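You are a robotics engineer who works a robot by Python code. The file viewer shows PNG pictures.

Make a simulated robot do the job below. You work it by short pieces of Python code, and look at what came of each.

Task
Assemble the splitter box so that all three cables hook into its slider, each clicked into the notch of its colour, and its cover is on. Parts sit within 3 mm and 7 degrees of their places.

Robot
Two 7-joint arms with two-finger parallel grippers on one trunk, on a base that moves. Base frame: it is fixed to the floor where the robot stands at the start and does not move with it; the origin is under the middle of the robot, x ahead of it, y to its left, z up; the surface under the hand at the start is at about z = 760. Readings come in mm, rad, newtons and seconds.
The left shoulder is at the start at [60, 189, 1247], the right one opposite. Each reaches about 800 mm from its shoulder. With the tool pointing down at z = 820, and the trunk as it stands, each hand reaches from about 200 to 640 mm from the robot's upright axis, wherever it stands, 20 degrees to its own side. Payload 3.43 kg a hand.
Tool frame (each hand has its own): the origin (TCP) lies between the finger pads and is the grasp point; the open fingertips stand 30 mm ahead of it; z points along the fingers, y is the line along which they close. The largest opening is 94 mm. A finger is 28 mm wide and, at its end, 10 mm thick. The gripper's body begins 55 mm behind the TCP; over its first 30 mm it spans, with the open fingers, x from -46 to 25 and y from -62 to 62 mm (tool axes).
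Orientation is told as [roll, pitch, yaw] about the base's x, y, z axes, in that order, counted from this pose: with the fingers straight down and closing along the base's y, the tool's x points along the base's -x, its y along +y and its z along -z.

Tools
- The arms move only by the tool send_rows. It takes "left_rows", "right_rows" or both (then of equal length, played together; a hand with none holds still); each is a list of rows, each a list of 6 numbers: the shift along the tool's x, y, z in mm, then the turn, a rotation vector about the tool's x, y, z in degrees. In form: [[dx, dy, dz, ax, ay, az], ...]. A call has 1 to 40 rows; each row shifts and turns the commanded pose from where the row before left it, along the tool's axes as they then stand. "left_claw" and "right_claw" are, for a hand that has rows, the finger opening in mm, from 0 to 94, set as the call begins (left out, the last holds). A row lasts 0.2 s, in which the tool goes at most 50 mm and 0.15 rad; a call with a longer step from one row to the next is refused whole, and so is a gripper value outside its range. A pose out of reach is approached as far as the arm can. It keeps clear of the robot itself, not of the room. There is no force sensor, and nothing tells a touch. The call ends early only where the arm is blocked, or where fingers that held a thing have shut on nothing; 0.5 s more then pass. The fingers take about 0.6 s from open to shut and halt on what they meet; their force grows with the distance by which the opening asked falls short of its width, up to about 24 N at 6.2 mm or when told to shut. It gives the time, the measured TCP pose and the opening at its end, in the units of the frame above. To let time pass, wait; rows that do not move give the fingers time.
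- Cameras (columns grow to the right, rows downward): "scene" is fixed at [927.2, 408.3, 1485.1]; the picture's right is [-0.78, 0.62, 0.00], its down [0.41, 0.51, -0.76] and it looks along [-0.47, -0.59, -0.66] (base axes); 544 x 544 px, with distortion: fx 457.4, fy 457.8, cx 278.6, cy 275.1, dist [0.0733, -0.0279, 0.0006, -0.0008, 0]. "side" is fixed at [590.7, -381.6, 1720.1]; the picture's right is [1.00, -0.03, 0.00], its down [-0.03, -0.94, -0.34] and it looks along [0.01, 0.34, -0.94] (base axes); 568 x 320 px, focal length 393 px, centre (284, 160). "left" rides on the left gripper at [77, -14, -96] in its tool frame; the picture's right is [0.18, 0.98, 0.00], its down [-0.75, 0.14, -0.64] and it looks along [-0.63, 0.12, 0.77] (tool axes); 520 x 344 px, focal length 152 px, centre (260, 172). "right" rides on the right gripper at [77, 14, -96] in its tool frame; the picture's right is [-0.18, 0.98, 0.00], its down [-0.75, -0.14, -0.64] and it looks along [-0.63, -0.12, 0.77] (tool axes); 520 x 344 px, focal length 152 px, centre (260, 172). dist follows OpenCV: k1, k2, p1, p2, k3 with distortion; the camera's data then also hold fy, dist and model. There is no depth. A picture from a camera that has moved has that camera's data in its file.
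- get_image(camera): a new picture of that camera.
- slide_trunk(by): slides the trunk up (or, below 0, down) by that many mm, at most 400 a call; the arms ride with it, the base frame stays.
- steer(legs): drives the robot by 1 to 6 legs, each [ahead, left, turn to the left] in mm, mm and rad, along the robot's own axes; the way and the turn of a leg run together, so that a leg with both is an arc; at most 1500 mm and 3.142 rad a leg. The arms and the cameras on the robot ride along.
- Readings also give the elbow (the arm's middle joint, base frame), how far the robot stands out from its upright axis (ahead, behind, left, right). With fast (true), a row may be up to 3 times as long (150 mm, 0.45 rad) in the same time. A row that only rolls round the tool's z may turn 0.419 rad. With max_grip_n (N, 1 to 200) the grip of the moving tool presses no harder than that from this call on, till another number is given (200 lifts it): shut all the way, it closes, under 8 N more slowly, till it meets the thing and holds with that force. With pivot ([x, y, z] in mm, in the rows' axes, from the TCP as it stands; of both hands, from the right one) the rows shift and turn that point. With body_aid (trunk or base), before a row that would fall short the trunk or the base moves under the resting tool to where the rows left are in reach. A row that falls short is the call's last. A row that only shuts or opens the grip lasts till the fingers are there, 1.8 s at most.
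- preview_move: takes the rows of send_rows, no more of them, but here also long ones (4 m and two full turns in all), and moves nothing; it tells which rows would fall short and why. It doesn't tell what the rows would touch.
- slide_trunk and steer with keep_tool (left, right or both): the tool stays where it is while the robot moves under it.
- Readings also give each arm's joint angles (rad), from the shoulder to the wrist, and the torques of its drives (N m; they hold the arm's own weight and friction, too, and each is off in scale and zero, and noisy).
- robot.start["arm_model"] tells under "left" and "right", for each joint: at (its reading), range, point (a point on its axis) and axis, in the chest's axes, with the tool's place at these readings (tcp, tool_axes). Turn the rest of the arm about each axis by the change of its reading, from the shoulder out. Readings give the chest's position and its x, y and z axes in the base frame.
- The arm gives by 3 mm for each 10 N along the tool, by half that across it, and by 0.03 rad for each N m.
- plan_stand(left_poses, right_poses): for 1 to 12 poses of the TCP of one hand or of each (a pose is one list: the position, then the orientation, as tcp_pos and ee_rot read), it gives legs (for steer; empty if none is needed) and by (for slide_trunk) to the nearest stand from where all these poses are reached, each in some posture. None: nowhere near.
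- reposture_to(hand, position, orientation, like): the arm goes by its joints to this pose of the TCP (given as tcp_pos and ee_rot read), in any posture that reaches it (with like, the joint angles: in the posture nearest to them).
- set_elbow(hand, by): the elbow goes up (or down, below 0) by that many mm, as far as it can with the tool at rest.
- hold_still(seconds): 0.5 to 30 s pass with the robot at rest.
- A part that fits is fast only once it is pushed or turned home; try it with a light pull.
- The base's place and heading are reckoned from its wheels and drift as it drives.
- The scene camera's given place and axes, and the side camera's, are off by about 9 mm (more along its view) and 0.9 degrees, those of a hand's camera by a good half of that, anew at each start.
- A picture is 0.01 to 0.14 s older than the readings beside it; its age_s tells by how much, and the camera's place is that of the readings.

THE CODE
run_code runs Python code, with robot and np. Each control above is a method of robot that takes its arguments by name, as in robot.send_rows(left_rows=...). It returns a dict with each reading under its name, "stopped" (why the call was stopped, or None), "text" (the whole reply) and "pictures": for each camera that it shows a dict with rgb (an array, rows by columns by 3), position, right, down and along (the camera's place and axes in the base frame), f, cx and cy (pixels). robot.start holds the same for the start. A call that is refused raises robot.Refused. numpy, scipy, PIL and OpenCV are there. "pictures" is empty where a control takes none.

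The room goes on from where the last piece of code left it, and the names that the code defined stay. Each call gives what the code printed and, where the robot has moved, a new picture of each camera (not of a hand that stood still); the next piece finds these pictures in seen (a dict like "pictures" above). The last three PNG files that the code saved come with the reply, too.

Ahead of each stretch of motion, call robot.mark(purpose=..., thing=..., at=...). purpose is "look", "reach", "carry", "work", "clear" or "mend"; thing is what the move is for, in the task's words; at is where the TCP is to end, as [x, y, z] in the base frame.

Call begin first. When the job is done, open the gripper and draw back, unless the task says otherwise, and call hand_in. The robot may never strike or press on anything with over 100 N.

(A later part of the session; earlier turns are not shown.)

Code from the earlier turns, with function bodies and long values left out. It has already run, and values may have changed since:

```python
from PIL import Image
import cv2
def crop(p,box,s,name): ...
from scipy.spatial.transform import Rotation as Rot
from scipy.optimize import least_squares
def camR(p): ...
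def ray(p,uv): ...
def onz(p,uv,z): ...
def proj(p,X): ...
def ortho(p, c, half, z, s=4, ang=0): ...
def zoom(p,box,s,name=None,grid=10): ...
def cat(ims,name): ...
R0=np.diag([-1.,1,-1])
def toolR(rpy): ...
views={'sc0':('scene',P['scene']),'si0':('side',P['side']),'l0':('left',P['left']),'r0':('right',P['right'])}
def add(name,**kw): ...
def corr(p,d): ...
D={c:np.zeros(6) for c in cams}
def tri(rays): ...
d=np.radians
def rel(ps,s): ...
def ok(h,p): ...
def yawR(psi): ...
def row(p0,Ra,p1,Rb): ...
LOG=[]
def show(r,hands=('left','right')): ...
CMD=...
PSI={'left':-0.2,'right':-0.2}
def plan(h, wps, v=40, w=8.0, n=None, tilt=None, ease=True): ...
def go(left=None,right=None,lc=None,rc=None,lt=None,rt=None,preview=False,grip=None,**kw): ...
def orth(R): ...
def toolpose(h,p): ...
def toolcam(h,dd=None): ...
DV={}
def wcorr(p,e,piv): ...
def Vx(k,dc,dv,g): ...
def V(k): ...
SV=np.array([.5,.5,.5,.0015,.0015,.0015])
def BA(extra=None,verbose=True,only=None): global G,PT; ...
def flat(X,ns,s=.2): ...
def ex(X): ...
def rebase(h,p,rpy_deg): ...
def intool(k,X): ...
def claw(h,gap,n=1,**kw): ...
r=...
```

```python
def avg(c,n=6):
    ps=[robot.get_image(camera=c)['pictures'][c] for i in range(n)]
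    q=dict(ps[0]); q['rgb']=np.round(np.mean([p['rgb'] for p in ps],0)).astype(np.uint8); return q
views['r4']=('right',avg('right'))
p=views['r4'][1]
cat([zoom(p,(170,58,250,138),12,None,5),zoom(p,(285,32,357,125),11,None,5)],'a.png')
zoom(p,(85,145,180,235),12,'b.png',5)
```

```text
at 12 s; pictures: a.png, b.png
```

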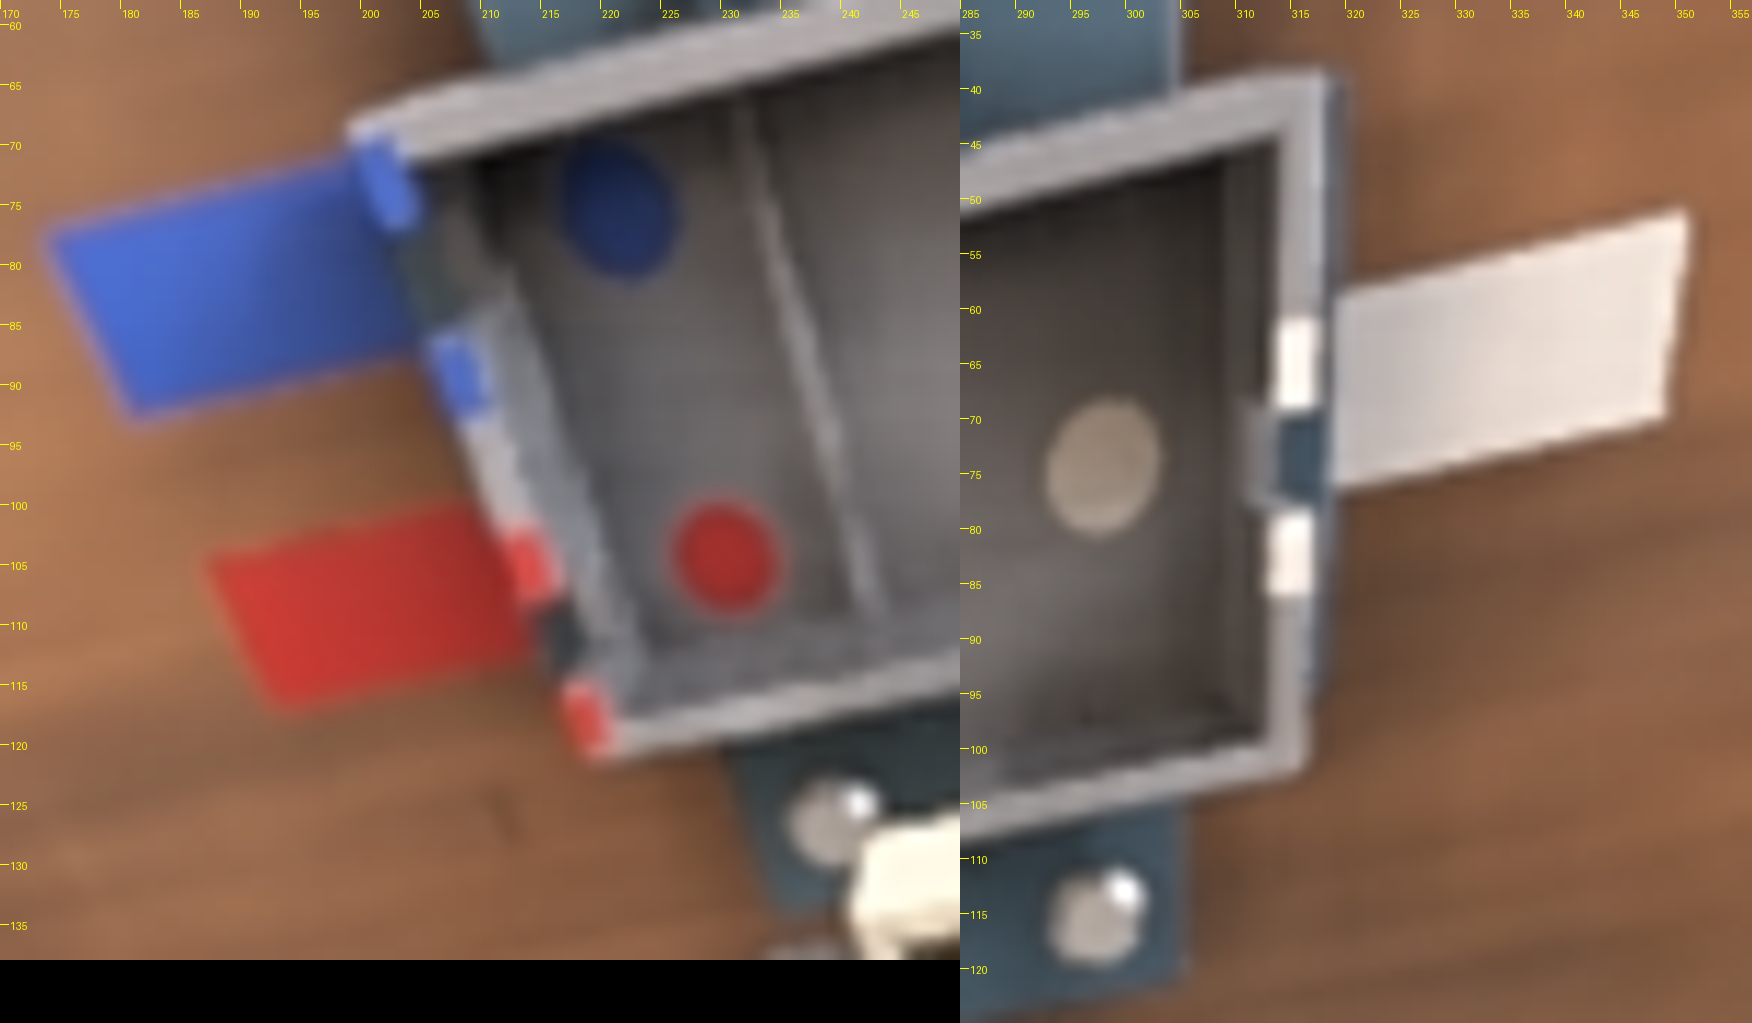

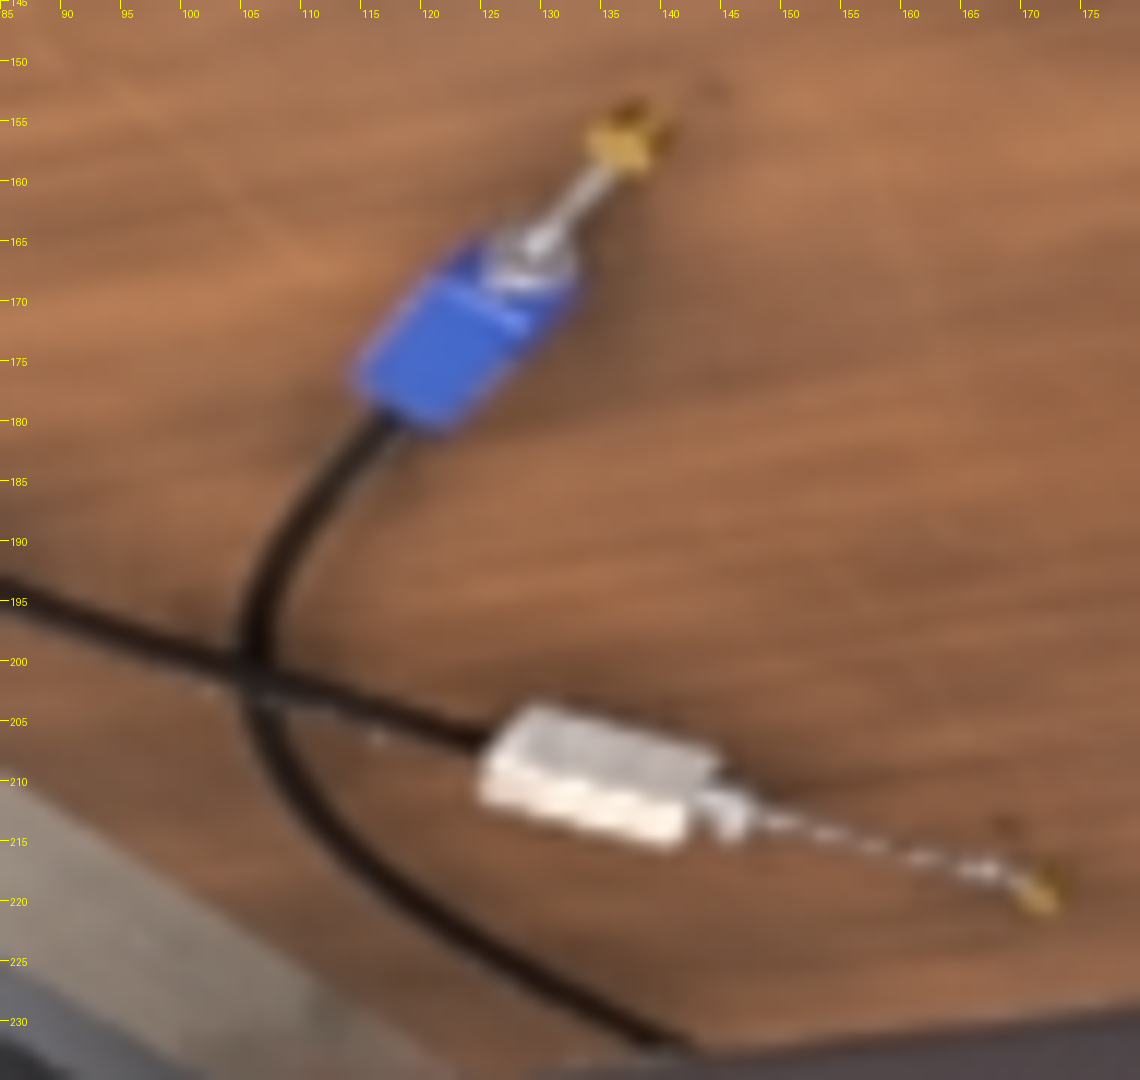

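```python
add('k1',r4=(198.6,68.5)); add('k2',r4=(318.5,38.7)); add('k3',r4=(316.6,102.0)); add('k4',r4=(218.7,121.7))
add('db',r4=(221.5,75.6)); add('dr',r4=(230.5,104.5)); add('dw',r4=(298.0,74.5)); add('tw1',r4=(351.5,50.6)); add('tw2',r4=(349.1,69.9))
add('B1',r4=(213.2,38.4)); add('B2',r4=(293.2,16.3)); add('B3',r4=(239.5,126.4)); add('B4',r4=(297.4,115.4)); add('nb',r4=(137.4,156.4)); add('nw',r4=(171.9,219.0))
add('tb1',r4=(173.5,77.6),r2=(19.5,168.2),l0=(169.7,69.7),r1=(280.8,2.6)); add('tb2',r4=(180.8,93.0),r2=(30.3,168.0),l0=(168.5,77.3),r1=(279.8,13.3))
add('tr1',r4=(186.9,104.4),r2=(38.7,168.4),l0=(168.8,84.2),r1=(279.0,21.7)); add('tr2',r4=(193.0,117.5),r2=(49.3,168.4),l0=(168.3,91.3),r1=(278.6,31.2))
def ex(X):
    r=flat(X,['B1','B2','B3','B4'])+flat(X,['er','eb','ew'],.5)+[(X['er'][2]-2.5-X['tw1'][2])/.7]+flat(X,['tw1','tw2','tb1','tb2','tr1','tr2'])+flat(X,['dw','dr','db'])
    r+=flat(X,['c1','c2','c3','c4'])+flat(X,['k1','k2','k3','k4'])+flat(X,['p1','p2','p3','s1','s2','s3','s4'])+[(X['tw1'][2]-760)/5]+flat(X,['tw1','sb1','sb2'],.6)
    return r
BA(ex)
def boxframe():
    global BC,BU,BV,BANG
    K=np.array([PT[k] for k in('k1','k2','k3','k4')]); BC=K.mean(0); u=K[1]-K[0]+K[2]-K[3]; u[2]=0; BU=u/np.linalg.norm(u); BV=np.array([BU[1],-BU[0],0]); BANG=np.arctan2(BU[1],BU[0]); print('box',BC,np.degrees(BANG))
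boxframe()
def tobox(X): e=np.array(X)-BC; return np.array([e@BU,e@BV,e[2]])
def frombox(u,v,w): return BC+u*BU+v*BV+np.array([0,0,w])
for k in('k1','k2','k3','k4','dw','dr','db','tw1','tw2','tb1','tb2','tr1','tr2'): print(k,tobox(PT[k]))
from PIL import ImageDraw
def orthoimg(p,c,half,z,s,ang,grid=5):
    im=Image.fromarray(ortho(p,c,half,z,s,ang)); dr=ImageDraw.Draw(im); hx,hy=(half,half) if np.isscalar(half) else half
    for x in range(-int(hx//grid)*grid,int(hx),grid): dr.line([((x+hx)*s,0),((x+hx)*s,8)],fill='yellow'); dr.text(((x+hx)*s+2,8),str(x),fill='yellow')
    for y in range(-int(hy//grid)*grid,int(hy),grid): dr.line([(0,(hy-y)*s),(8,(hy-y)*s)],fill='yellow'); dr.text((10,(hy-y)*s-4),str(y),fill='yellow')
    return im
orthoimg(V('r4'),BC,(55,30),BC[2],14,BANG).save('a.png')
orthoimg(V('r4'),BC,(55,30),PT['dw'][2],14,BANG).save('b.png')
ims=[]
for k,n,a in(('r1','nb',104),('r4','nb',104),('l0','nr',10),('l2','nr',10),('r1','nw',33),('r4','nw',33),('si0','nw',33)):
    c=PT[n]-40*np.array([np.cos(d(a)),np.sin(d(a)),0]); ims.append(orthoimg(V(k),c,(50,9),PT[n][2],10,d(a)))
def vcat(ims,name):
    o=Image.new('RGB',(max(i.width for i in ims),sum(i.height for i in ims))); y=0
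    for i in ims: o.paste(i,(0,y)); y+=i.height
    o.save(name)
vcat(ims,'c.png')
```

```text
cost 73.38424117302571 G [ 1.68 -0.59 -0.   13.83  0.82]
scene [-1.29  7.95  2.32] [-0.49 -0.13 -0.4 ] sd [2.66 2.7  1.62] [0.17 0.16 0.1 ]
side [ 3.96  0.08 -2.94] [0.39 0.27 0.02] sd [4.65 4.25 1.87] [0.24 0.26 0.13]
left [ 2.09 -0.03 -0.9 ] [-0.04 -0.13  0.09] sd [0.4  0.47 1.1 ] [0.15 0.13 0.12]
right [-1.78  0.35 16.4 ] [ 0.08 -0.26  0.59] sd [0.31 0.37 0.86] [0.11 0.09 0.1 ]
l0 [-0.03 -0.11  0.11] [-0.06 -0.01  0.02]
r0 [ 0.07  0.09 -0.06] [ 0.02  0.01 -0.02]
l1 [-0.19  0.23 -0.05] [ 0.05  0.03 -0.03]
r1 [-0.25  0.04  0.3 ] [0.01 0.05 0.03]
l2 [ 0.16 -0.04  0.06] [-0.02 -0.03  0.03]
r2 [-0.66 -0.18 -0.27] [-0.02  0.01 -0.03]
r3 [0.7  0.27 0.1 ] [ 0.01 -0.02  0.04]
r4 [ 0.17 -0.32 -0.17] [-0.03 -0.03 -0.04]
B1 [509.4  -72.51 767.06] [0.59 0.61 0.88]
B2 [523.22  -7.89 767.04] [0.59 0.61 0.89]
B3 [585.96 -88.89 767.02] [0.57 0.53 0.87]
B4 [599.58 -24.29 767.09] [0.57 0.57 0.89]
nb [ 568.58 -234.16  766.56] [0.62 0.65 0.96]
nw [ 702.63 -303.42  765.01] [0.69 0.76 1.15]
nr [582.79 123.41 767.09] [0.67 0.7  1.08]
er [453.97 -89.45 762.35] [0.7  0.75 0.98]
eb [ 846.37 -376.2   762.23] [0.84 0.89 1.04]
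ew [ 387.25 -240.5   762.43] [0.92 0.86 1.02]
dw [561.96 -14.53 769.34] [0.57 0.59 1.04]
dr [560.13 -85.44 769.34] [0.57 0.58 1.05]
db [534.64 -80.04 769.33] [0.57 0.59 1.04]
tw1 [565.2   35.66 760.17] [0.6  0.65 0.86]
c1 [ 771.22 -214.86  764.24] [0.61 0.71 1.  ]
c2 [ 780.51 -169.81  764.27] [0.57 0.68 1.01]
c3 [ 874.63 -190.42  764.31] [0.63 0.78 1.02]
c4 [ 865.17 -235.71  764.23] [0.65 0.76 1.01]
p1 [ 867.97 -133.32  771.2 ] [0.48 0.6  0.99]
p2 [ 868.16 -107.31  771.16] [0.47 0.55 1.  ]
p3 [ 882.28 -120.23  771.2 ] [0.49 0.59 1.  ]
tw2 [579.75  32.78 760.18] [0.59 0.64 0.88]
k1 [522.18 -91.08 783.93] [0.57 0.6  0.95]
k2 [542.56   3.19 783.95] [0.58 0.6  0.96]
k3 [587.26  -6.22 784.02] [0.57 0.58 0.96]
k4 [ 567.14 -100.78  783.86] [0.56 0.59 0.96]
s1 [ 861.89 -100.95  771.2 ] [0.48 0.54 1.  ]
s2 [ 888.75 -101.26  771.24] [0.49 0.56 1.01]
s3 [ 888.73 -140.35  771.21] [0.5  0.67 1.01]
s4 [ 861.66 -140.31  771.18] [0.49 0.66 1.  ]
sb1 [ 862.46 -100.71  760.08] [0.51 0.56 1.04]
sb2 [ 888.59 -100.64  760.24] [0.51 0.57 1.04]
tb1 [ 517.53 -126.75  760.27] [0.6  0.61 0.88]
tb2 [ 531.29 -130.17  760.15] [0.59 0.59 0.87]
tr1 [ 543.05 -132.34  760.16] [0.59 0.59 0.87]
tr2 [ 557.17 -135.46  760.13] [0.59 0.58 0.87]
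res ('k1', 'sc0') [-0.17 -0.86]
res ('k3', 'sc0') [0.04 0.81]
res ('s1', 'sc0') [0.87 0.18]
res ('c3', 'l1') [1.13 0.07]
res ('F', 'left', 93.9, 1, -1) [-0.02 -1.2 ]
box [554.79 -48.72 783.94] 77.89384977720174
k1 [-48.25 -22.99  -0.01]
k2 [ 48.2  -22.84   0.01]
k3 [48.36 22.84  0.08]
k4 [-48.31  22.99  -0.08]
dw [ 34.94  -0.15 -14.6 ]
dr [-34.78  12.92 -14.6 ]
db [-34.85 -13.13 -14.61]
tw1 [ 84.69  -7.51 -23.77]
tw2 [ 84.92   7.32 -23.77]
tb1 [-84.1  -20.06 -23.67]
tb2 [-84.57  -5.89 -23.79]
tr1 [-84.21   6.06 -23.78]
tr2 [-84.31  20.52 -23.81]
at 12 s; pictures: a.png, b.png, c.png
```

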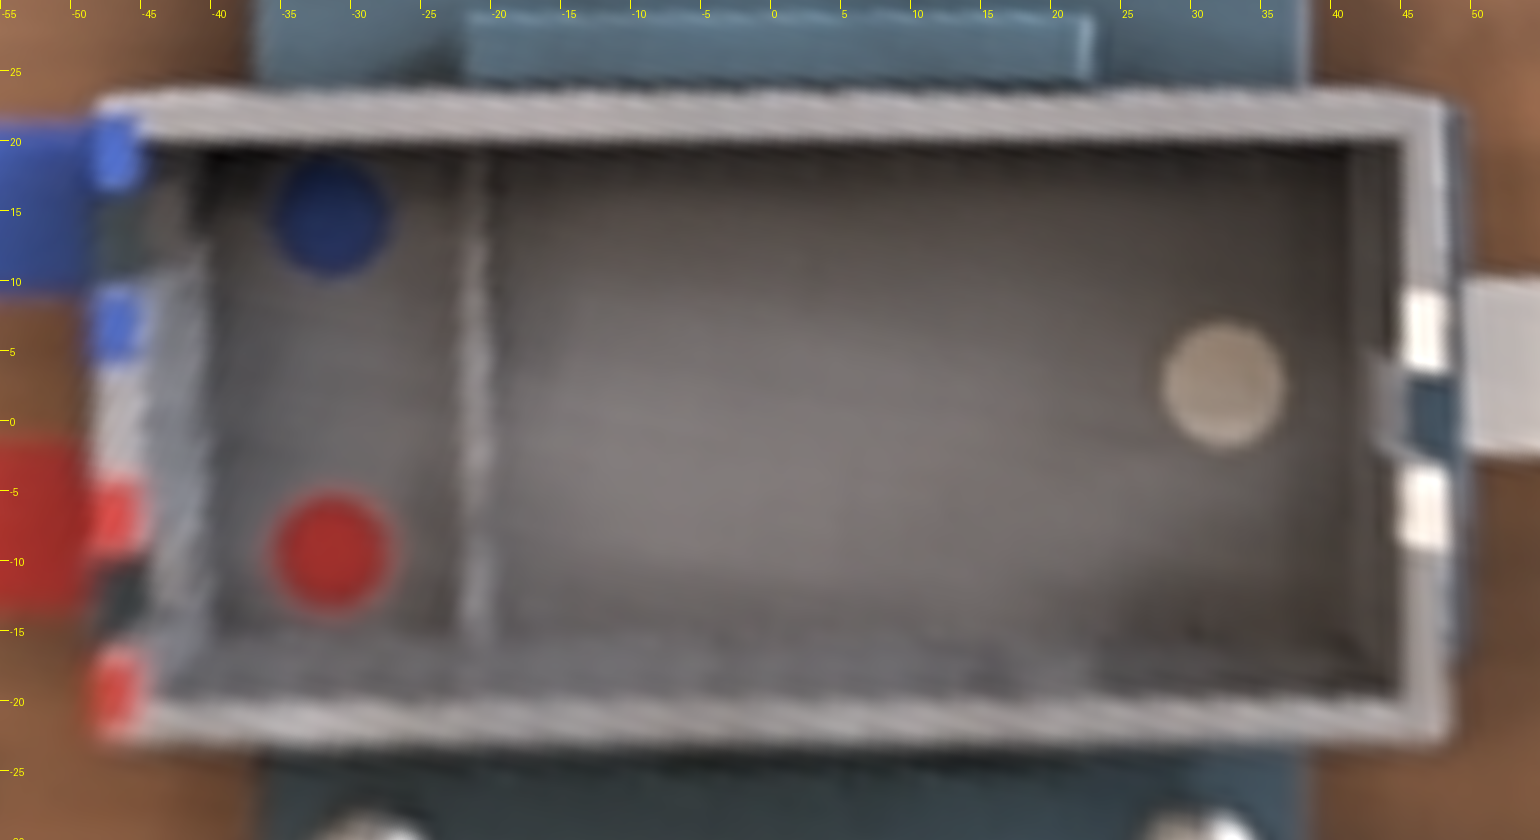

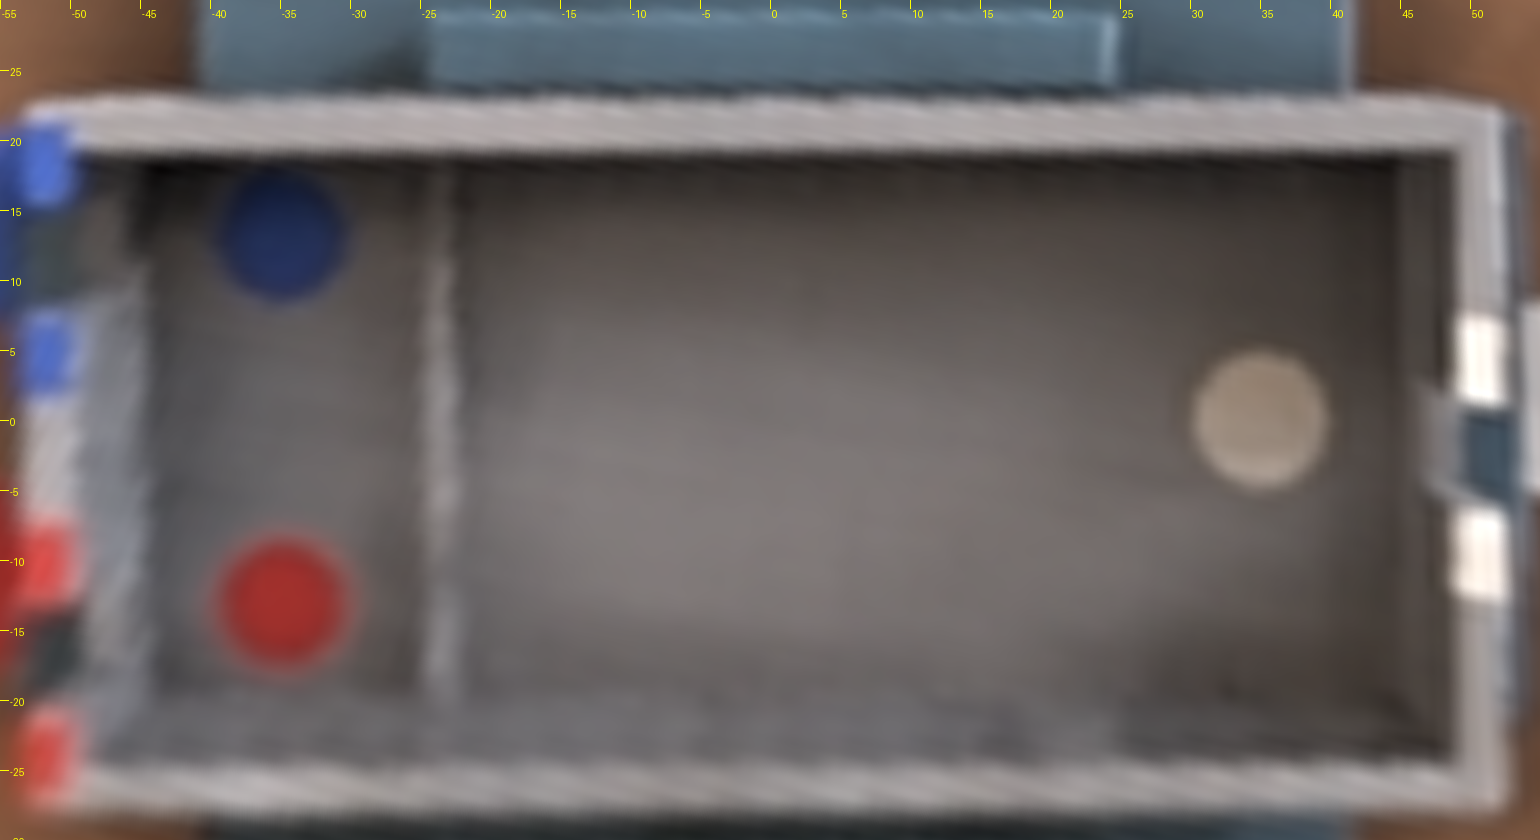

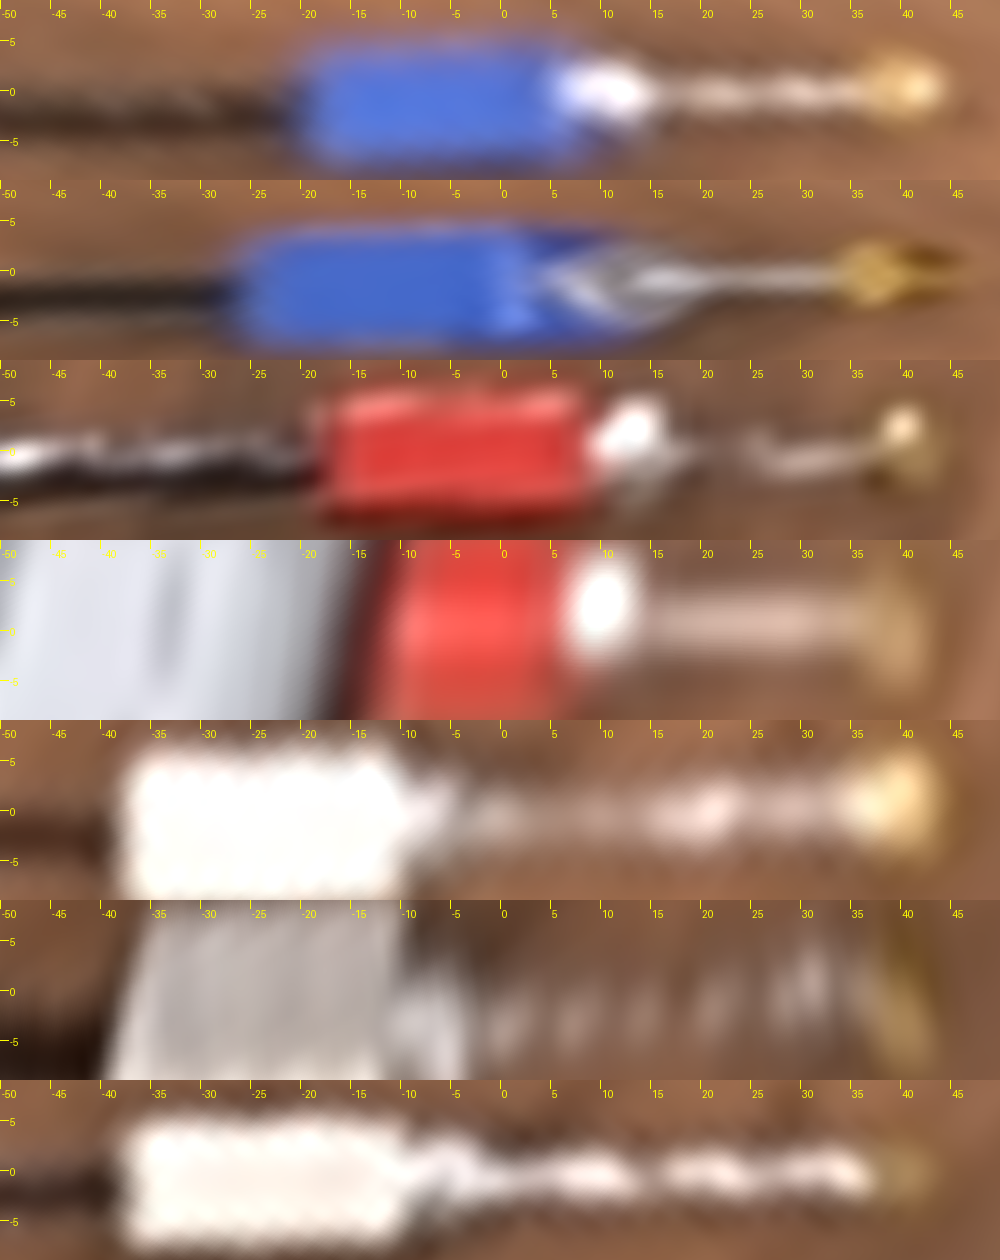

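```python
def tc_img(h,p): q=toolcam(h); q['rgb']=p['rgb']; return q
for uv in [(250.7,140.0),(270.7,151.0),(257.2,166.2)]: print(onz(toolcam('right'),uv,22.2))
rebase('right',[591.4,-62.3,852.2],[-0.25,-0.1,-12.1])
T=frombox(-6.5,0,33.2+5); print(T)
r=go(right=[(T[0]+3,T[1]-.5,T[2]+14,-12.1),(T[0],T[1],T[2],-12.1)],rt=[0,0,0],v=14)
views['r5']=('right',avg('right'))
zoom(views['r5'][1],(170,85,360,185),8,'a.png',5)
orthoimg(V('r5'),BC,(55,30),BC[2],14,BANG).save('b.png')
```

```text
[12.95 -7.36 22.2 ]
[ 0.14  6.23 22.2 ]
[-12.91  -7.71  22.2 ]
[553.42 -55.08 822.14]
stopped None clock 13.4
right [551.7, -55.2, 819.1] [  0.17   0.11 -12.2 ] gap 25.3 q [-0.412, 1.091, 0.476, 2.037, -0.01, -0.463, 0.632] tau [0.41, -10.13, -3.69, 0.96, -0.02, 0.04, -0.04]
base [295.9, 48.3, -0.006] chest [300.6, 49.1, 1242.6]
 cmd [553.42 -55.08 822.14] -12.1 from cam [552.2  -55.38 819.99] [  0.15   0.21 -12.23] log 5
at 13 s; pictures: scene, right, side, a.png, b.png
```

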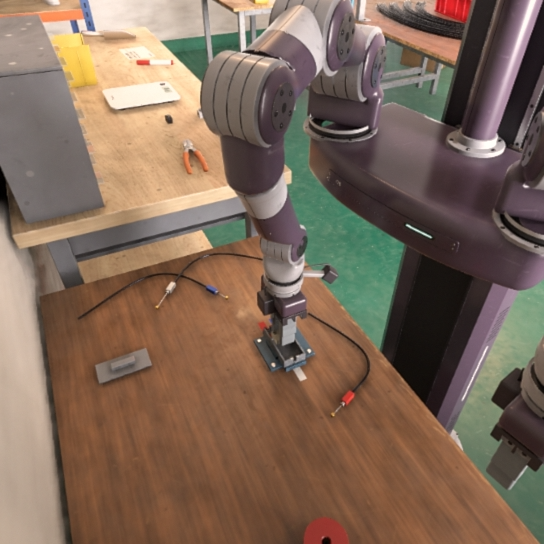

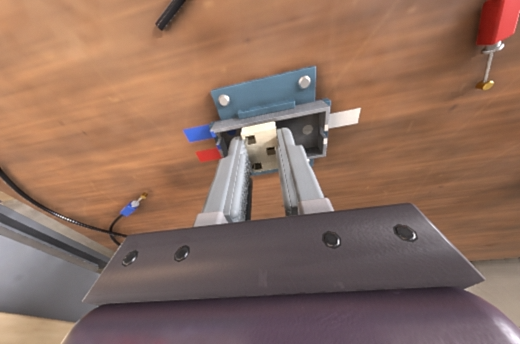

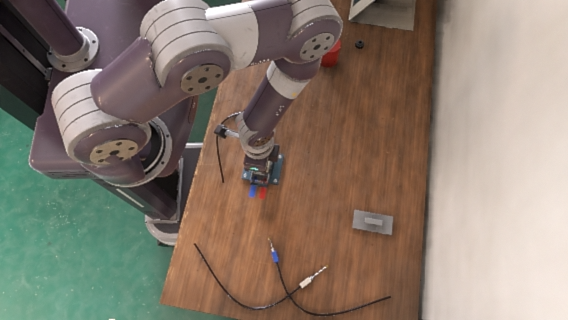

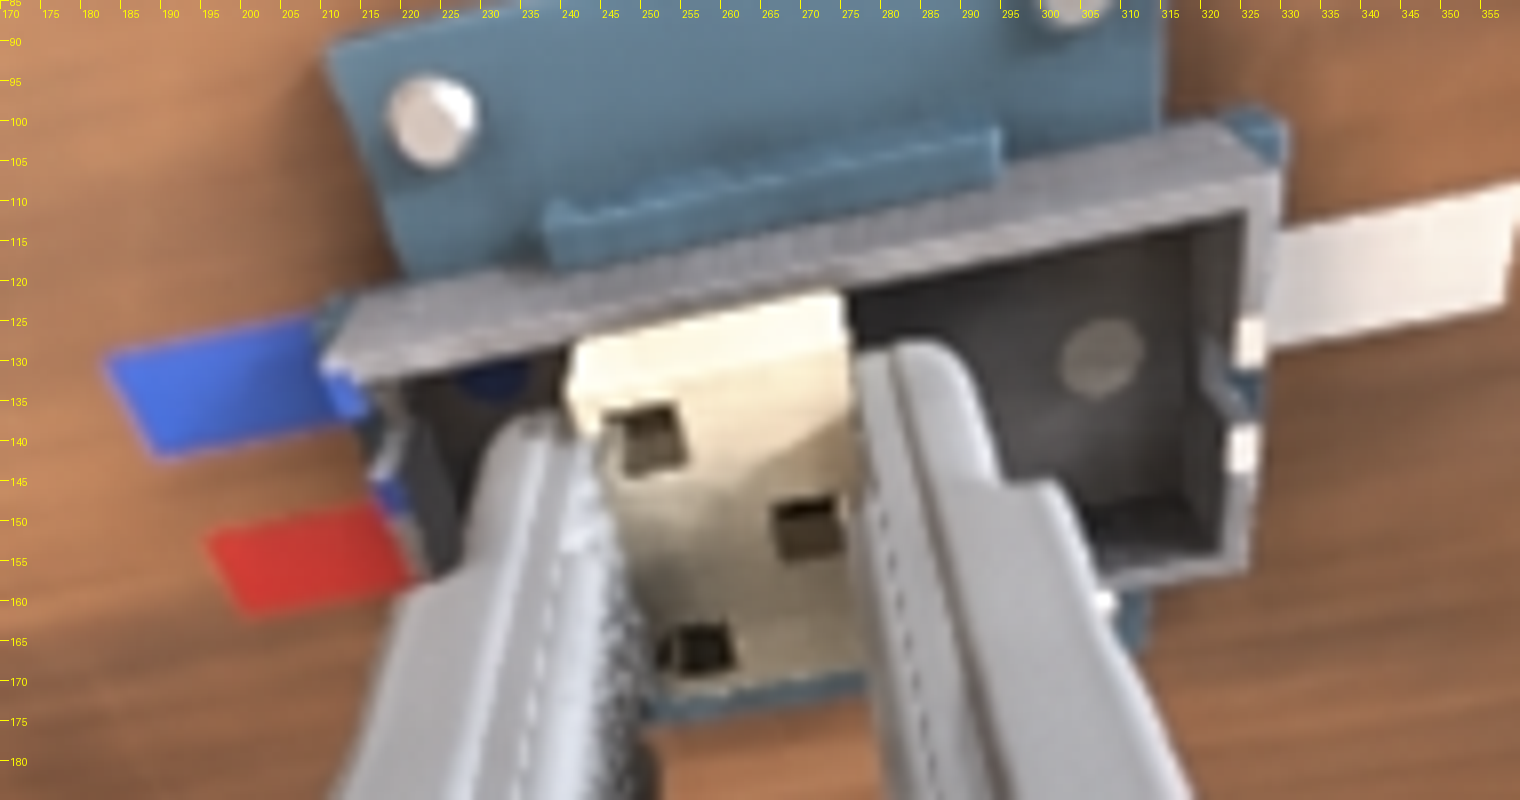

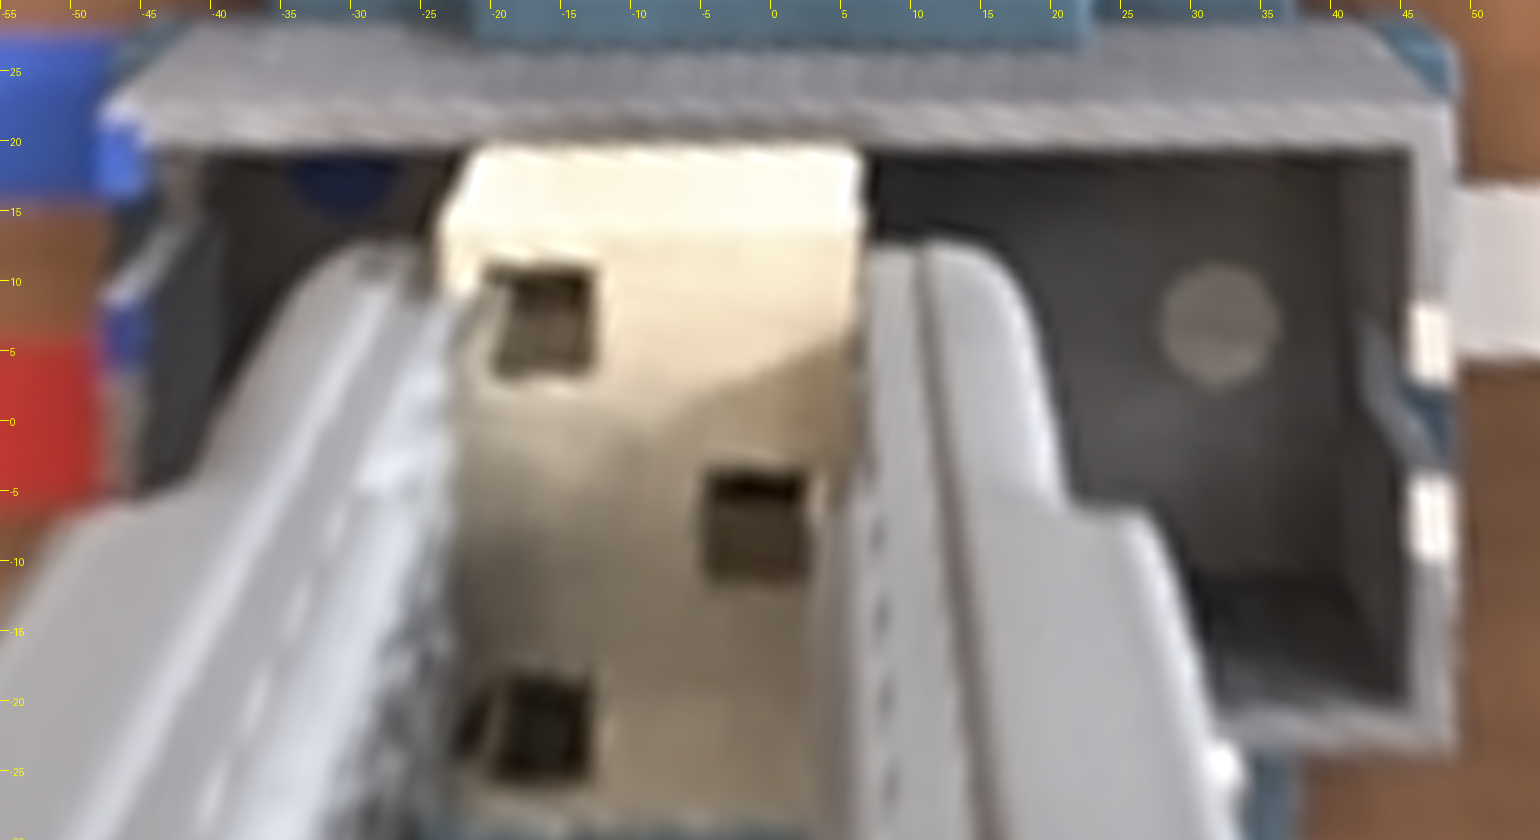

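```python
add('k1',r5=(209.9,130.5)); add('k2',r5=(330.1,106.0)); add('k3',r5=(326.1,156.5)); add('tb1',r5=(182.8,129.7)); add('tb2',r5=(189.5,142.6)); add('tr1',r5=(195.4,152.1)); add('tr2',r5=(200.7,162.1)); add('tw2',r5=(358.4,123.0)); add('dw',r5=(307.7,129.6)); add('B1',r5=(224.1,100.1))
def nudge(h,du=0,dv=0,dz=0,dpsi=0,tilt=None,**kw):
    T=CMD[h][0]+du*BU+dv*BV+np.array([0,0,dz]); return go(**{h:[(T[0],T[1],T[2],PSI[h]+dpsi)],h[0]+'t':tilt},**kw)
r=nudge('right',0,1.9,-0.7)
views['r6']=('right',avg('right'))
zoom(views['r6'][1],(170,85,365,185),8,'a.png',5)
orthoimg(V('r6'),BC,(55,30),BC[2],14,BANG).save('b.png')
```

```text
stopped None clock 14.1
right [555.0, -54.9, 819.2] [  0.17   0.11 -12.2 ] gap 25.3 q [-0.405, 1.091, 0.473, 2.033, -0.012, -0.456, 0.627] tau [0.48, -10.67, -3.97, 1.03, -0.08, 0.1, -0.04]
base [295.9, 48.3, -0.006] chest [300.7, 49.1, 1242.6]
 cmd [555.28 -55.48 821.44] -12.1 from cam [555.45 -55.41 819.35] [  0.16   0.08 -12.16] log 6
at 14 s; pictures: scene, side, a.png, b.png
```

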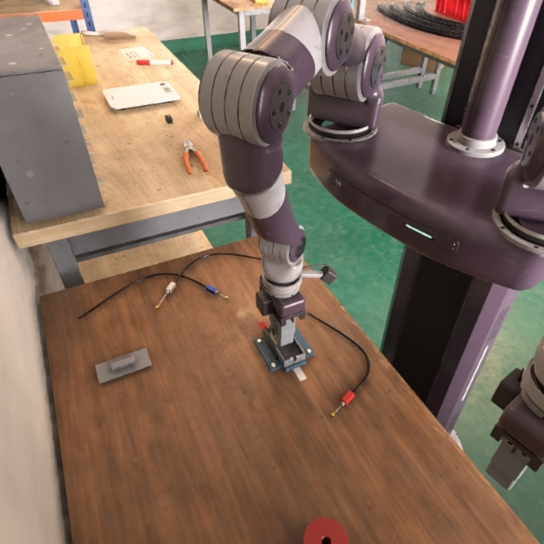

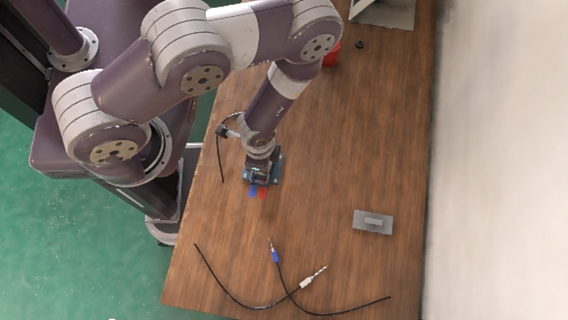

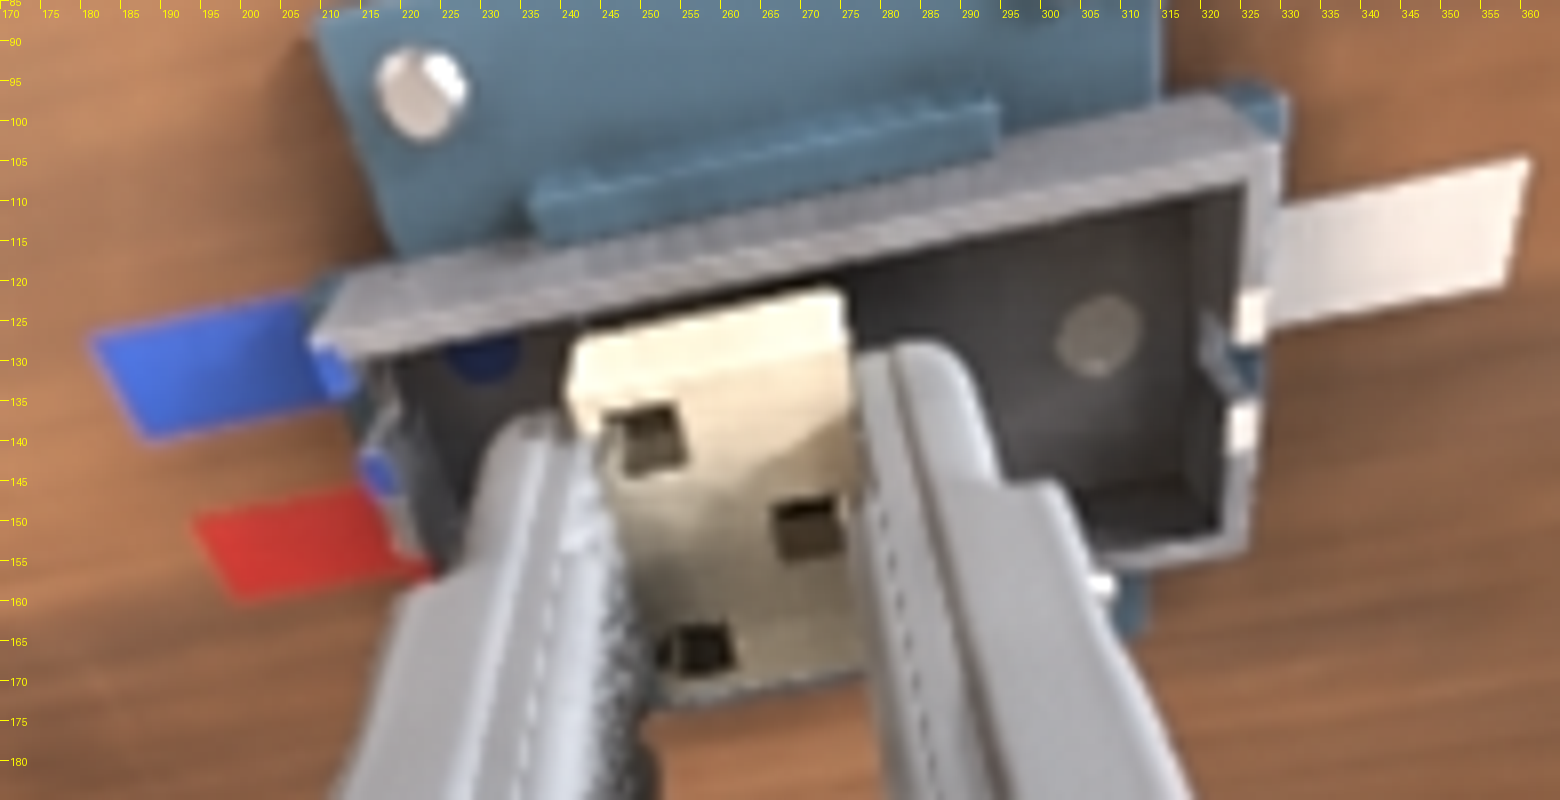

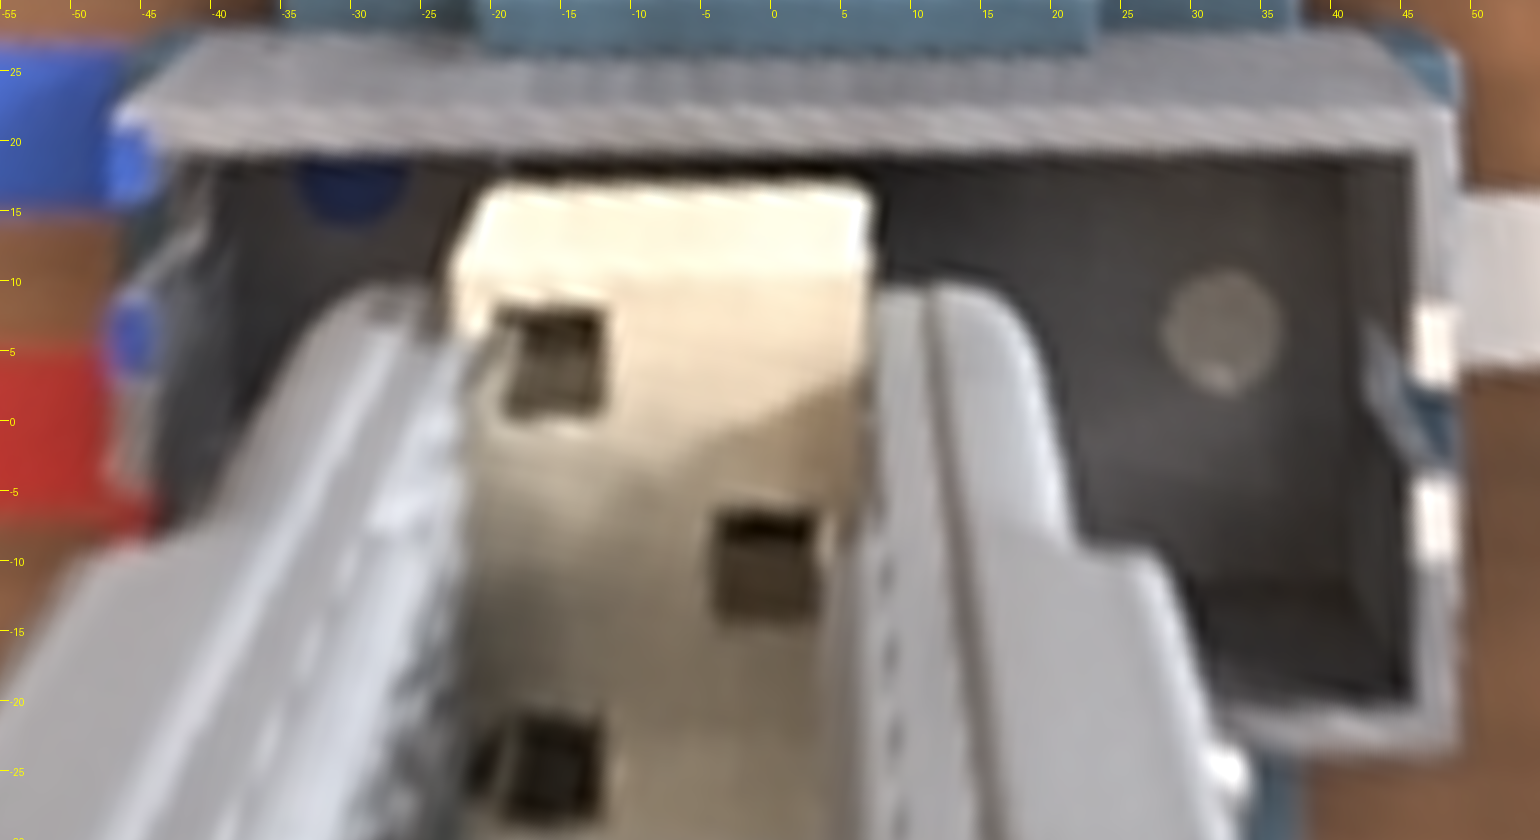

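```python
from scipy.ndimage import map_coordinates, gaussian_filter1d
def edgepts(p,segs,mask=None,rng=1.8,step=1.2,thr=5):
    img=p['rgb'].astype(float); out=[]; s=np.arange(-rng-1.5,rng+1.51,.1)
    for i,(A,B) in enumerate(segs):
        a,b=proj(p,np.array([A,B])); L=np.linalg.norm(b-a)
        if L>600 or L<1: continue
        n=np.array([-(b-a)[1],(b-a)[0]])/L
        for t in np.linspace(0,1,max(2,int(L/step))):
            c=proj(p,A+(B-A)*t)[0]
            if not(4<c[0]<img.shape[1]-4 and 4<c[1]<img.shape[0]-4): continue
            if mask is not None and mask[int(c[1]),int(c[0])]: continue
            xy=c+s[:,None]*n
            pr=np.stack([cv2.remap(p['rgb'][...,k].astype(np.float32),(xy[:,0]-.5).astype(np.float32)[None],(xy[:,1]-.5).astype(np.float32)[None],cv2.INTER_CUBIC)[0] for k in range(3)],1)
            g=np.linalg.norm(gaussian_filter1d(pr,4,axis=0,order=1),axis=1)*10
            m=np.where(np.abs(s)<=rng)[0]; j=m[np.argmax(g[m])]
            if j in(m[0],m[-1]) or g[j]<thr: continue
            out.append((i,t,xy[j],n,g[j]))
    return out
def boxsegs(m):
    Lo,Li,Wo,Wi,H,nw,tl,tw=m; S=[]
    for s in(-1,1):
        S+=[((-43,s*Wi,0),(43,s*Wi,0)),((-44,s*Wo,0),(44,s*Wo,0))]
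        S+=[((Li,s*4.5,0),(Li,s*18.5,0)),((Lo,s*4.5,0),(Lo,s*21,0))]
        S+=[((46.1,s*nw,0),(47.5,s*nw,0))]
        for c in(-13,13): S+=[((-46.1,c+s*nw,0),(-47.5,c+s*nw,0)),((-64,c+s*tw,-H),(-82,c+s*tw,-H))]
        S+=[((64,s*tw,-H),(82,s*tw,-H)),((-tl,s*13-5,-H),(-tl,s*13+5,-H))]
    S+=[((-Li,-8.5,0),(-Li,8.5,0)),((-Lo,-8.5,0),(-Lo,8.5,0)),((tl,-5,-H),(tl,5,-H))]
    return [(np.array(a,float),np.array(b,float)) for a,b in S]
BM=np.array([48.3,45.2,23.1,20.1,23.8,3.2,84.4,7.1])
def W_(segs): return [(frombox(*a),frombox(*b)) for a,b in segs]
def polymask(*polys):
    m=np.zeros((344,520),np.uint8)
    for pl in polys+([(80,306),(120,228),(400,195),(490,280),(520,344),(55,344)],): cv2.fillPoly(m,[np.array(pl,np.int32)],1)
    return cv2.dilate(m,np.ones((5,5),np.uint8))>0
MASK={}
def fitbox(ks,free=False,draw=None):
    global BM
    base={k:corr(views[k][1],D[views[k][0]]) for k in ks}; x=np.concatenate([DV.get(k,np.zeros(6)) for k in ks]+[BM]); m0=BM.copy()
    for it in range(3):
        E={k:edgepts(wcorr(base[k],x[6*i:6*i+6],base[k]['position']),W_(boxsegs(x[-8:])),MASK.get(k),rng=1.8 if it<2 else 1.2) for i,k in enumerate(ks)}
        def f(x):
            S=W_(boxsegs(x[-8:])); r=[]
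            for i,k in enumerate(ks):
                q=wcorr(base[k],x[6*i:6*i+6],base[k]['position']); e=E[k]
                X=np.array([S[j][0]+(S[j][1]-S[j][0])*t for j,t,_,_,_ in e])
                r+=list(((proj(q,X)-np.array([a[2] for a in e]))*np.array([a[3] for a in e])).sum(1)/.4*np.minimum(1,np.array([a[4] for a in e])/25))+list(x[6*i:6*i+6]/(SV*[2,2,2,1.3,1.3,1.3]))
            return np.concatenate([r,(x[-8:]-m0)/(.4 if free else 1e-3)])
        s=least_squares(f,x,x_scale=np.concatenate([np.tile([1,1,1,.002,.002,.002],len(ks)),np.ones(8)]),loss='soft_l1'); x=s.x
    if free: BM=x[-8:].copy(); print('model',BM)
    for i,k in enumerate(ks):
        DV[k]=x[6*i:6*i+6].copy(); t,Rt=truetool(k)
        print(k,len(E[k]),'dv',DV[k][:3],np.degrees(DV[k][3:]),'tcp',t,'in box',tobox(t),'rpy',np.degrees(Rot.from_matrix(Rt@R0).as_euler('xyz')))
    print('rms',np.sqrt(np.mean(s.fun**2))*.4)
def truetool(k):
    q=V(k); tc=toolcam(views[k][0]); Rt=camR(q)@camR(tc).T; return q['position']-Rt@tc['position'],Rt
def fromtool(k,X): t,Rt=truetool(k); return t+Rt@np.array(X,float)
def overlay(p,box,s,segs,name=None,pts=()):
    im=zoom(p,box,s,None,5); dr=ImageDraw.Draw(im); o=np.array(box[:2])
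    for A,B in segs: a,b=(proj(p,np.array([A,B]))-o)*s; dr.line([tuple(a),tuple(b)],fill='lime')
    for X in pts: a=(proj(p,X)[0]-o)*s; dr.ellipse([a[0]-3,a[1]-3,a[0]+3,a[1]+3],outline='cyan')
    if name: im.save(name)
    return im
for k in('r4','r5','r6'): MASK[k]=polymask([(240,126),(276,119),(277,128),(290,127),(295,144),(303,145),(335,215),(192,230),(218,158),(227,155),(231,137),(239,135)])
fitbox(['r4','r5','r6'],True)
def slsegs(m):
    x,y,z,a,hw,hl,H,py,pw,pl=m; S=[((hw,-hl+2,H),(hw,hl-2,H)),((-hw,-hl+4,0),(-hw,hl-6,0))]
    for cx,cy in((13,-py),(-13,-py),(0,py)):
        for s in(-1,1): S+=[((cx+s*pw,cy-2,0),(cx+s*pw,cy+2,0))]
        S+=[((cx-2,cy-np.sign(cy)*pl,0),(cx+2,cy-np.sign(cy)*pl,0))]
    S+=[((hw-1,-hl,0),(hw-4,-hl,0)),((hw-1,hl,0),(hw-4,hl,0))]
    Rz=Rot.from_euler('z',a).as_matrix(); return [(Rz@np.array(A,float)+[x,y,z],Rz@np.array(B,float)+[x,y,z]) for A,B in S]
def fitmodel(p,fn,m0,sig,mask=None,rng=1.8):
    m=np.array(m0,float)
    for it in range(3):
        e=edgepts(p,fn(m),mask,rng=rng if it<2 else 1.3,step=.8)
        def f(m):
            S=fn(m); X=np.array([S[j][0]+(S[j][1]-S[j][0])*t for j,t,_,_,_ in e])
            return np.concatenate([((proj(p,X)-np.array([a[2] for a in e]))*np.array([a[3] for a in e])).sum(1)/.4*np.minimum(1,np.array([a[4] for a in e])/25),(m-m0)/sig])
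        m=least_squares(f,m,x_scale=sig,loss='soft_l1').x
    return m
pt=tc_img('right',views['r6'][1])
m=fitmodel(pt,slsegs,np.array([0,-.6,22.3,0,19.5,13.3,11,7,3.4,3.4]),np.array([2,2,1,.03,.5,.3,.2,.3,.3,.3])); print(m)
for k in('r5','r6'): print(k,'slider bottom centre in box',tobox(fromtool(k,m[:3]+[0,0,11])))
overlay(V('r6'),(170,85,365,185),8,W_(boxsegs(BM)),'a.png'); overlay(pt,(230,112,290,180),14,slsegs(m),'b.png')
```

```text
model [47.89 44.79 23.06 19.83 23.27  3.27 83.64  7.19]
r4 563 dv [ 0.96 -0.13 -1.33] [-0.15  0.14 -0.11] tcp [591.92 -62.53 851.09] in box [-5.71 39.2  67.15] rpy [ -0.49   0.01 -12.19]
r5 313 dv [-0.07 -0.29 -1.23] [-0.13 -0.04 -0.01] tcp [552.19 -55.86 818.85] in box [-7.53 -1.04 34.91] rpy [  0.04   0.14 -12.24]
r6 357 dv [-0.62 -0.55 -0.55] [-0.1  -0.   -0.08] tcp [554.8  -56.21 818.85] in box [-7.32  1.58 34.91] rpy [  0.06   0.06 -12.24]
rms 0.216055520815019
[-0.08 -0.36 22.23 -0.   19.68 13.15 11.23  6.89  3.57  3.51]
r5 slider bottom centre in box [-7.86 -1.05  1.68]
r6 slider bottom centre in box [-7.64  1.63  1.68]
at 14 s; pictures: a.png, b.png
```

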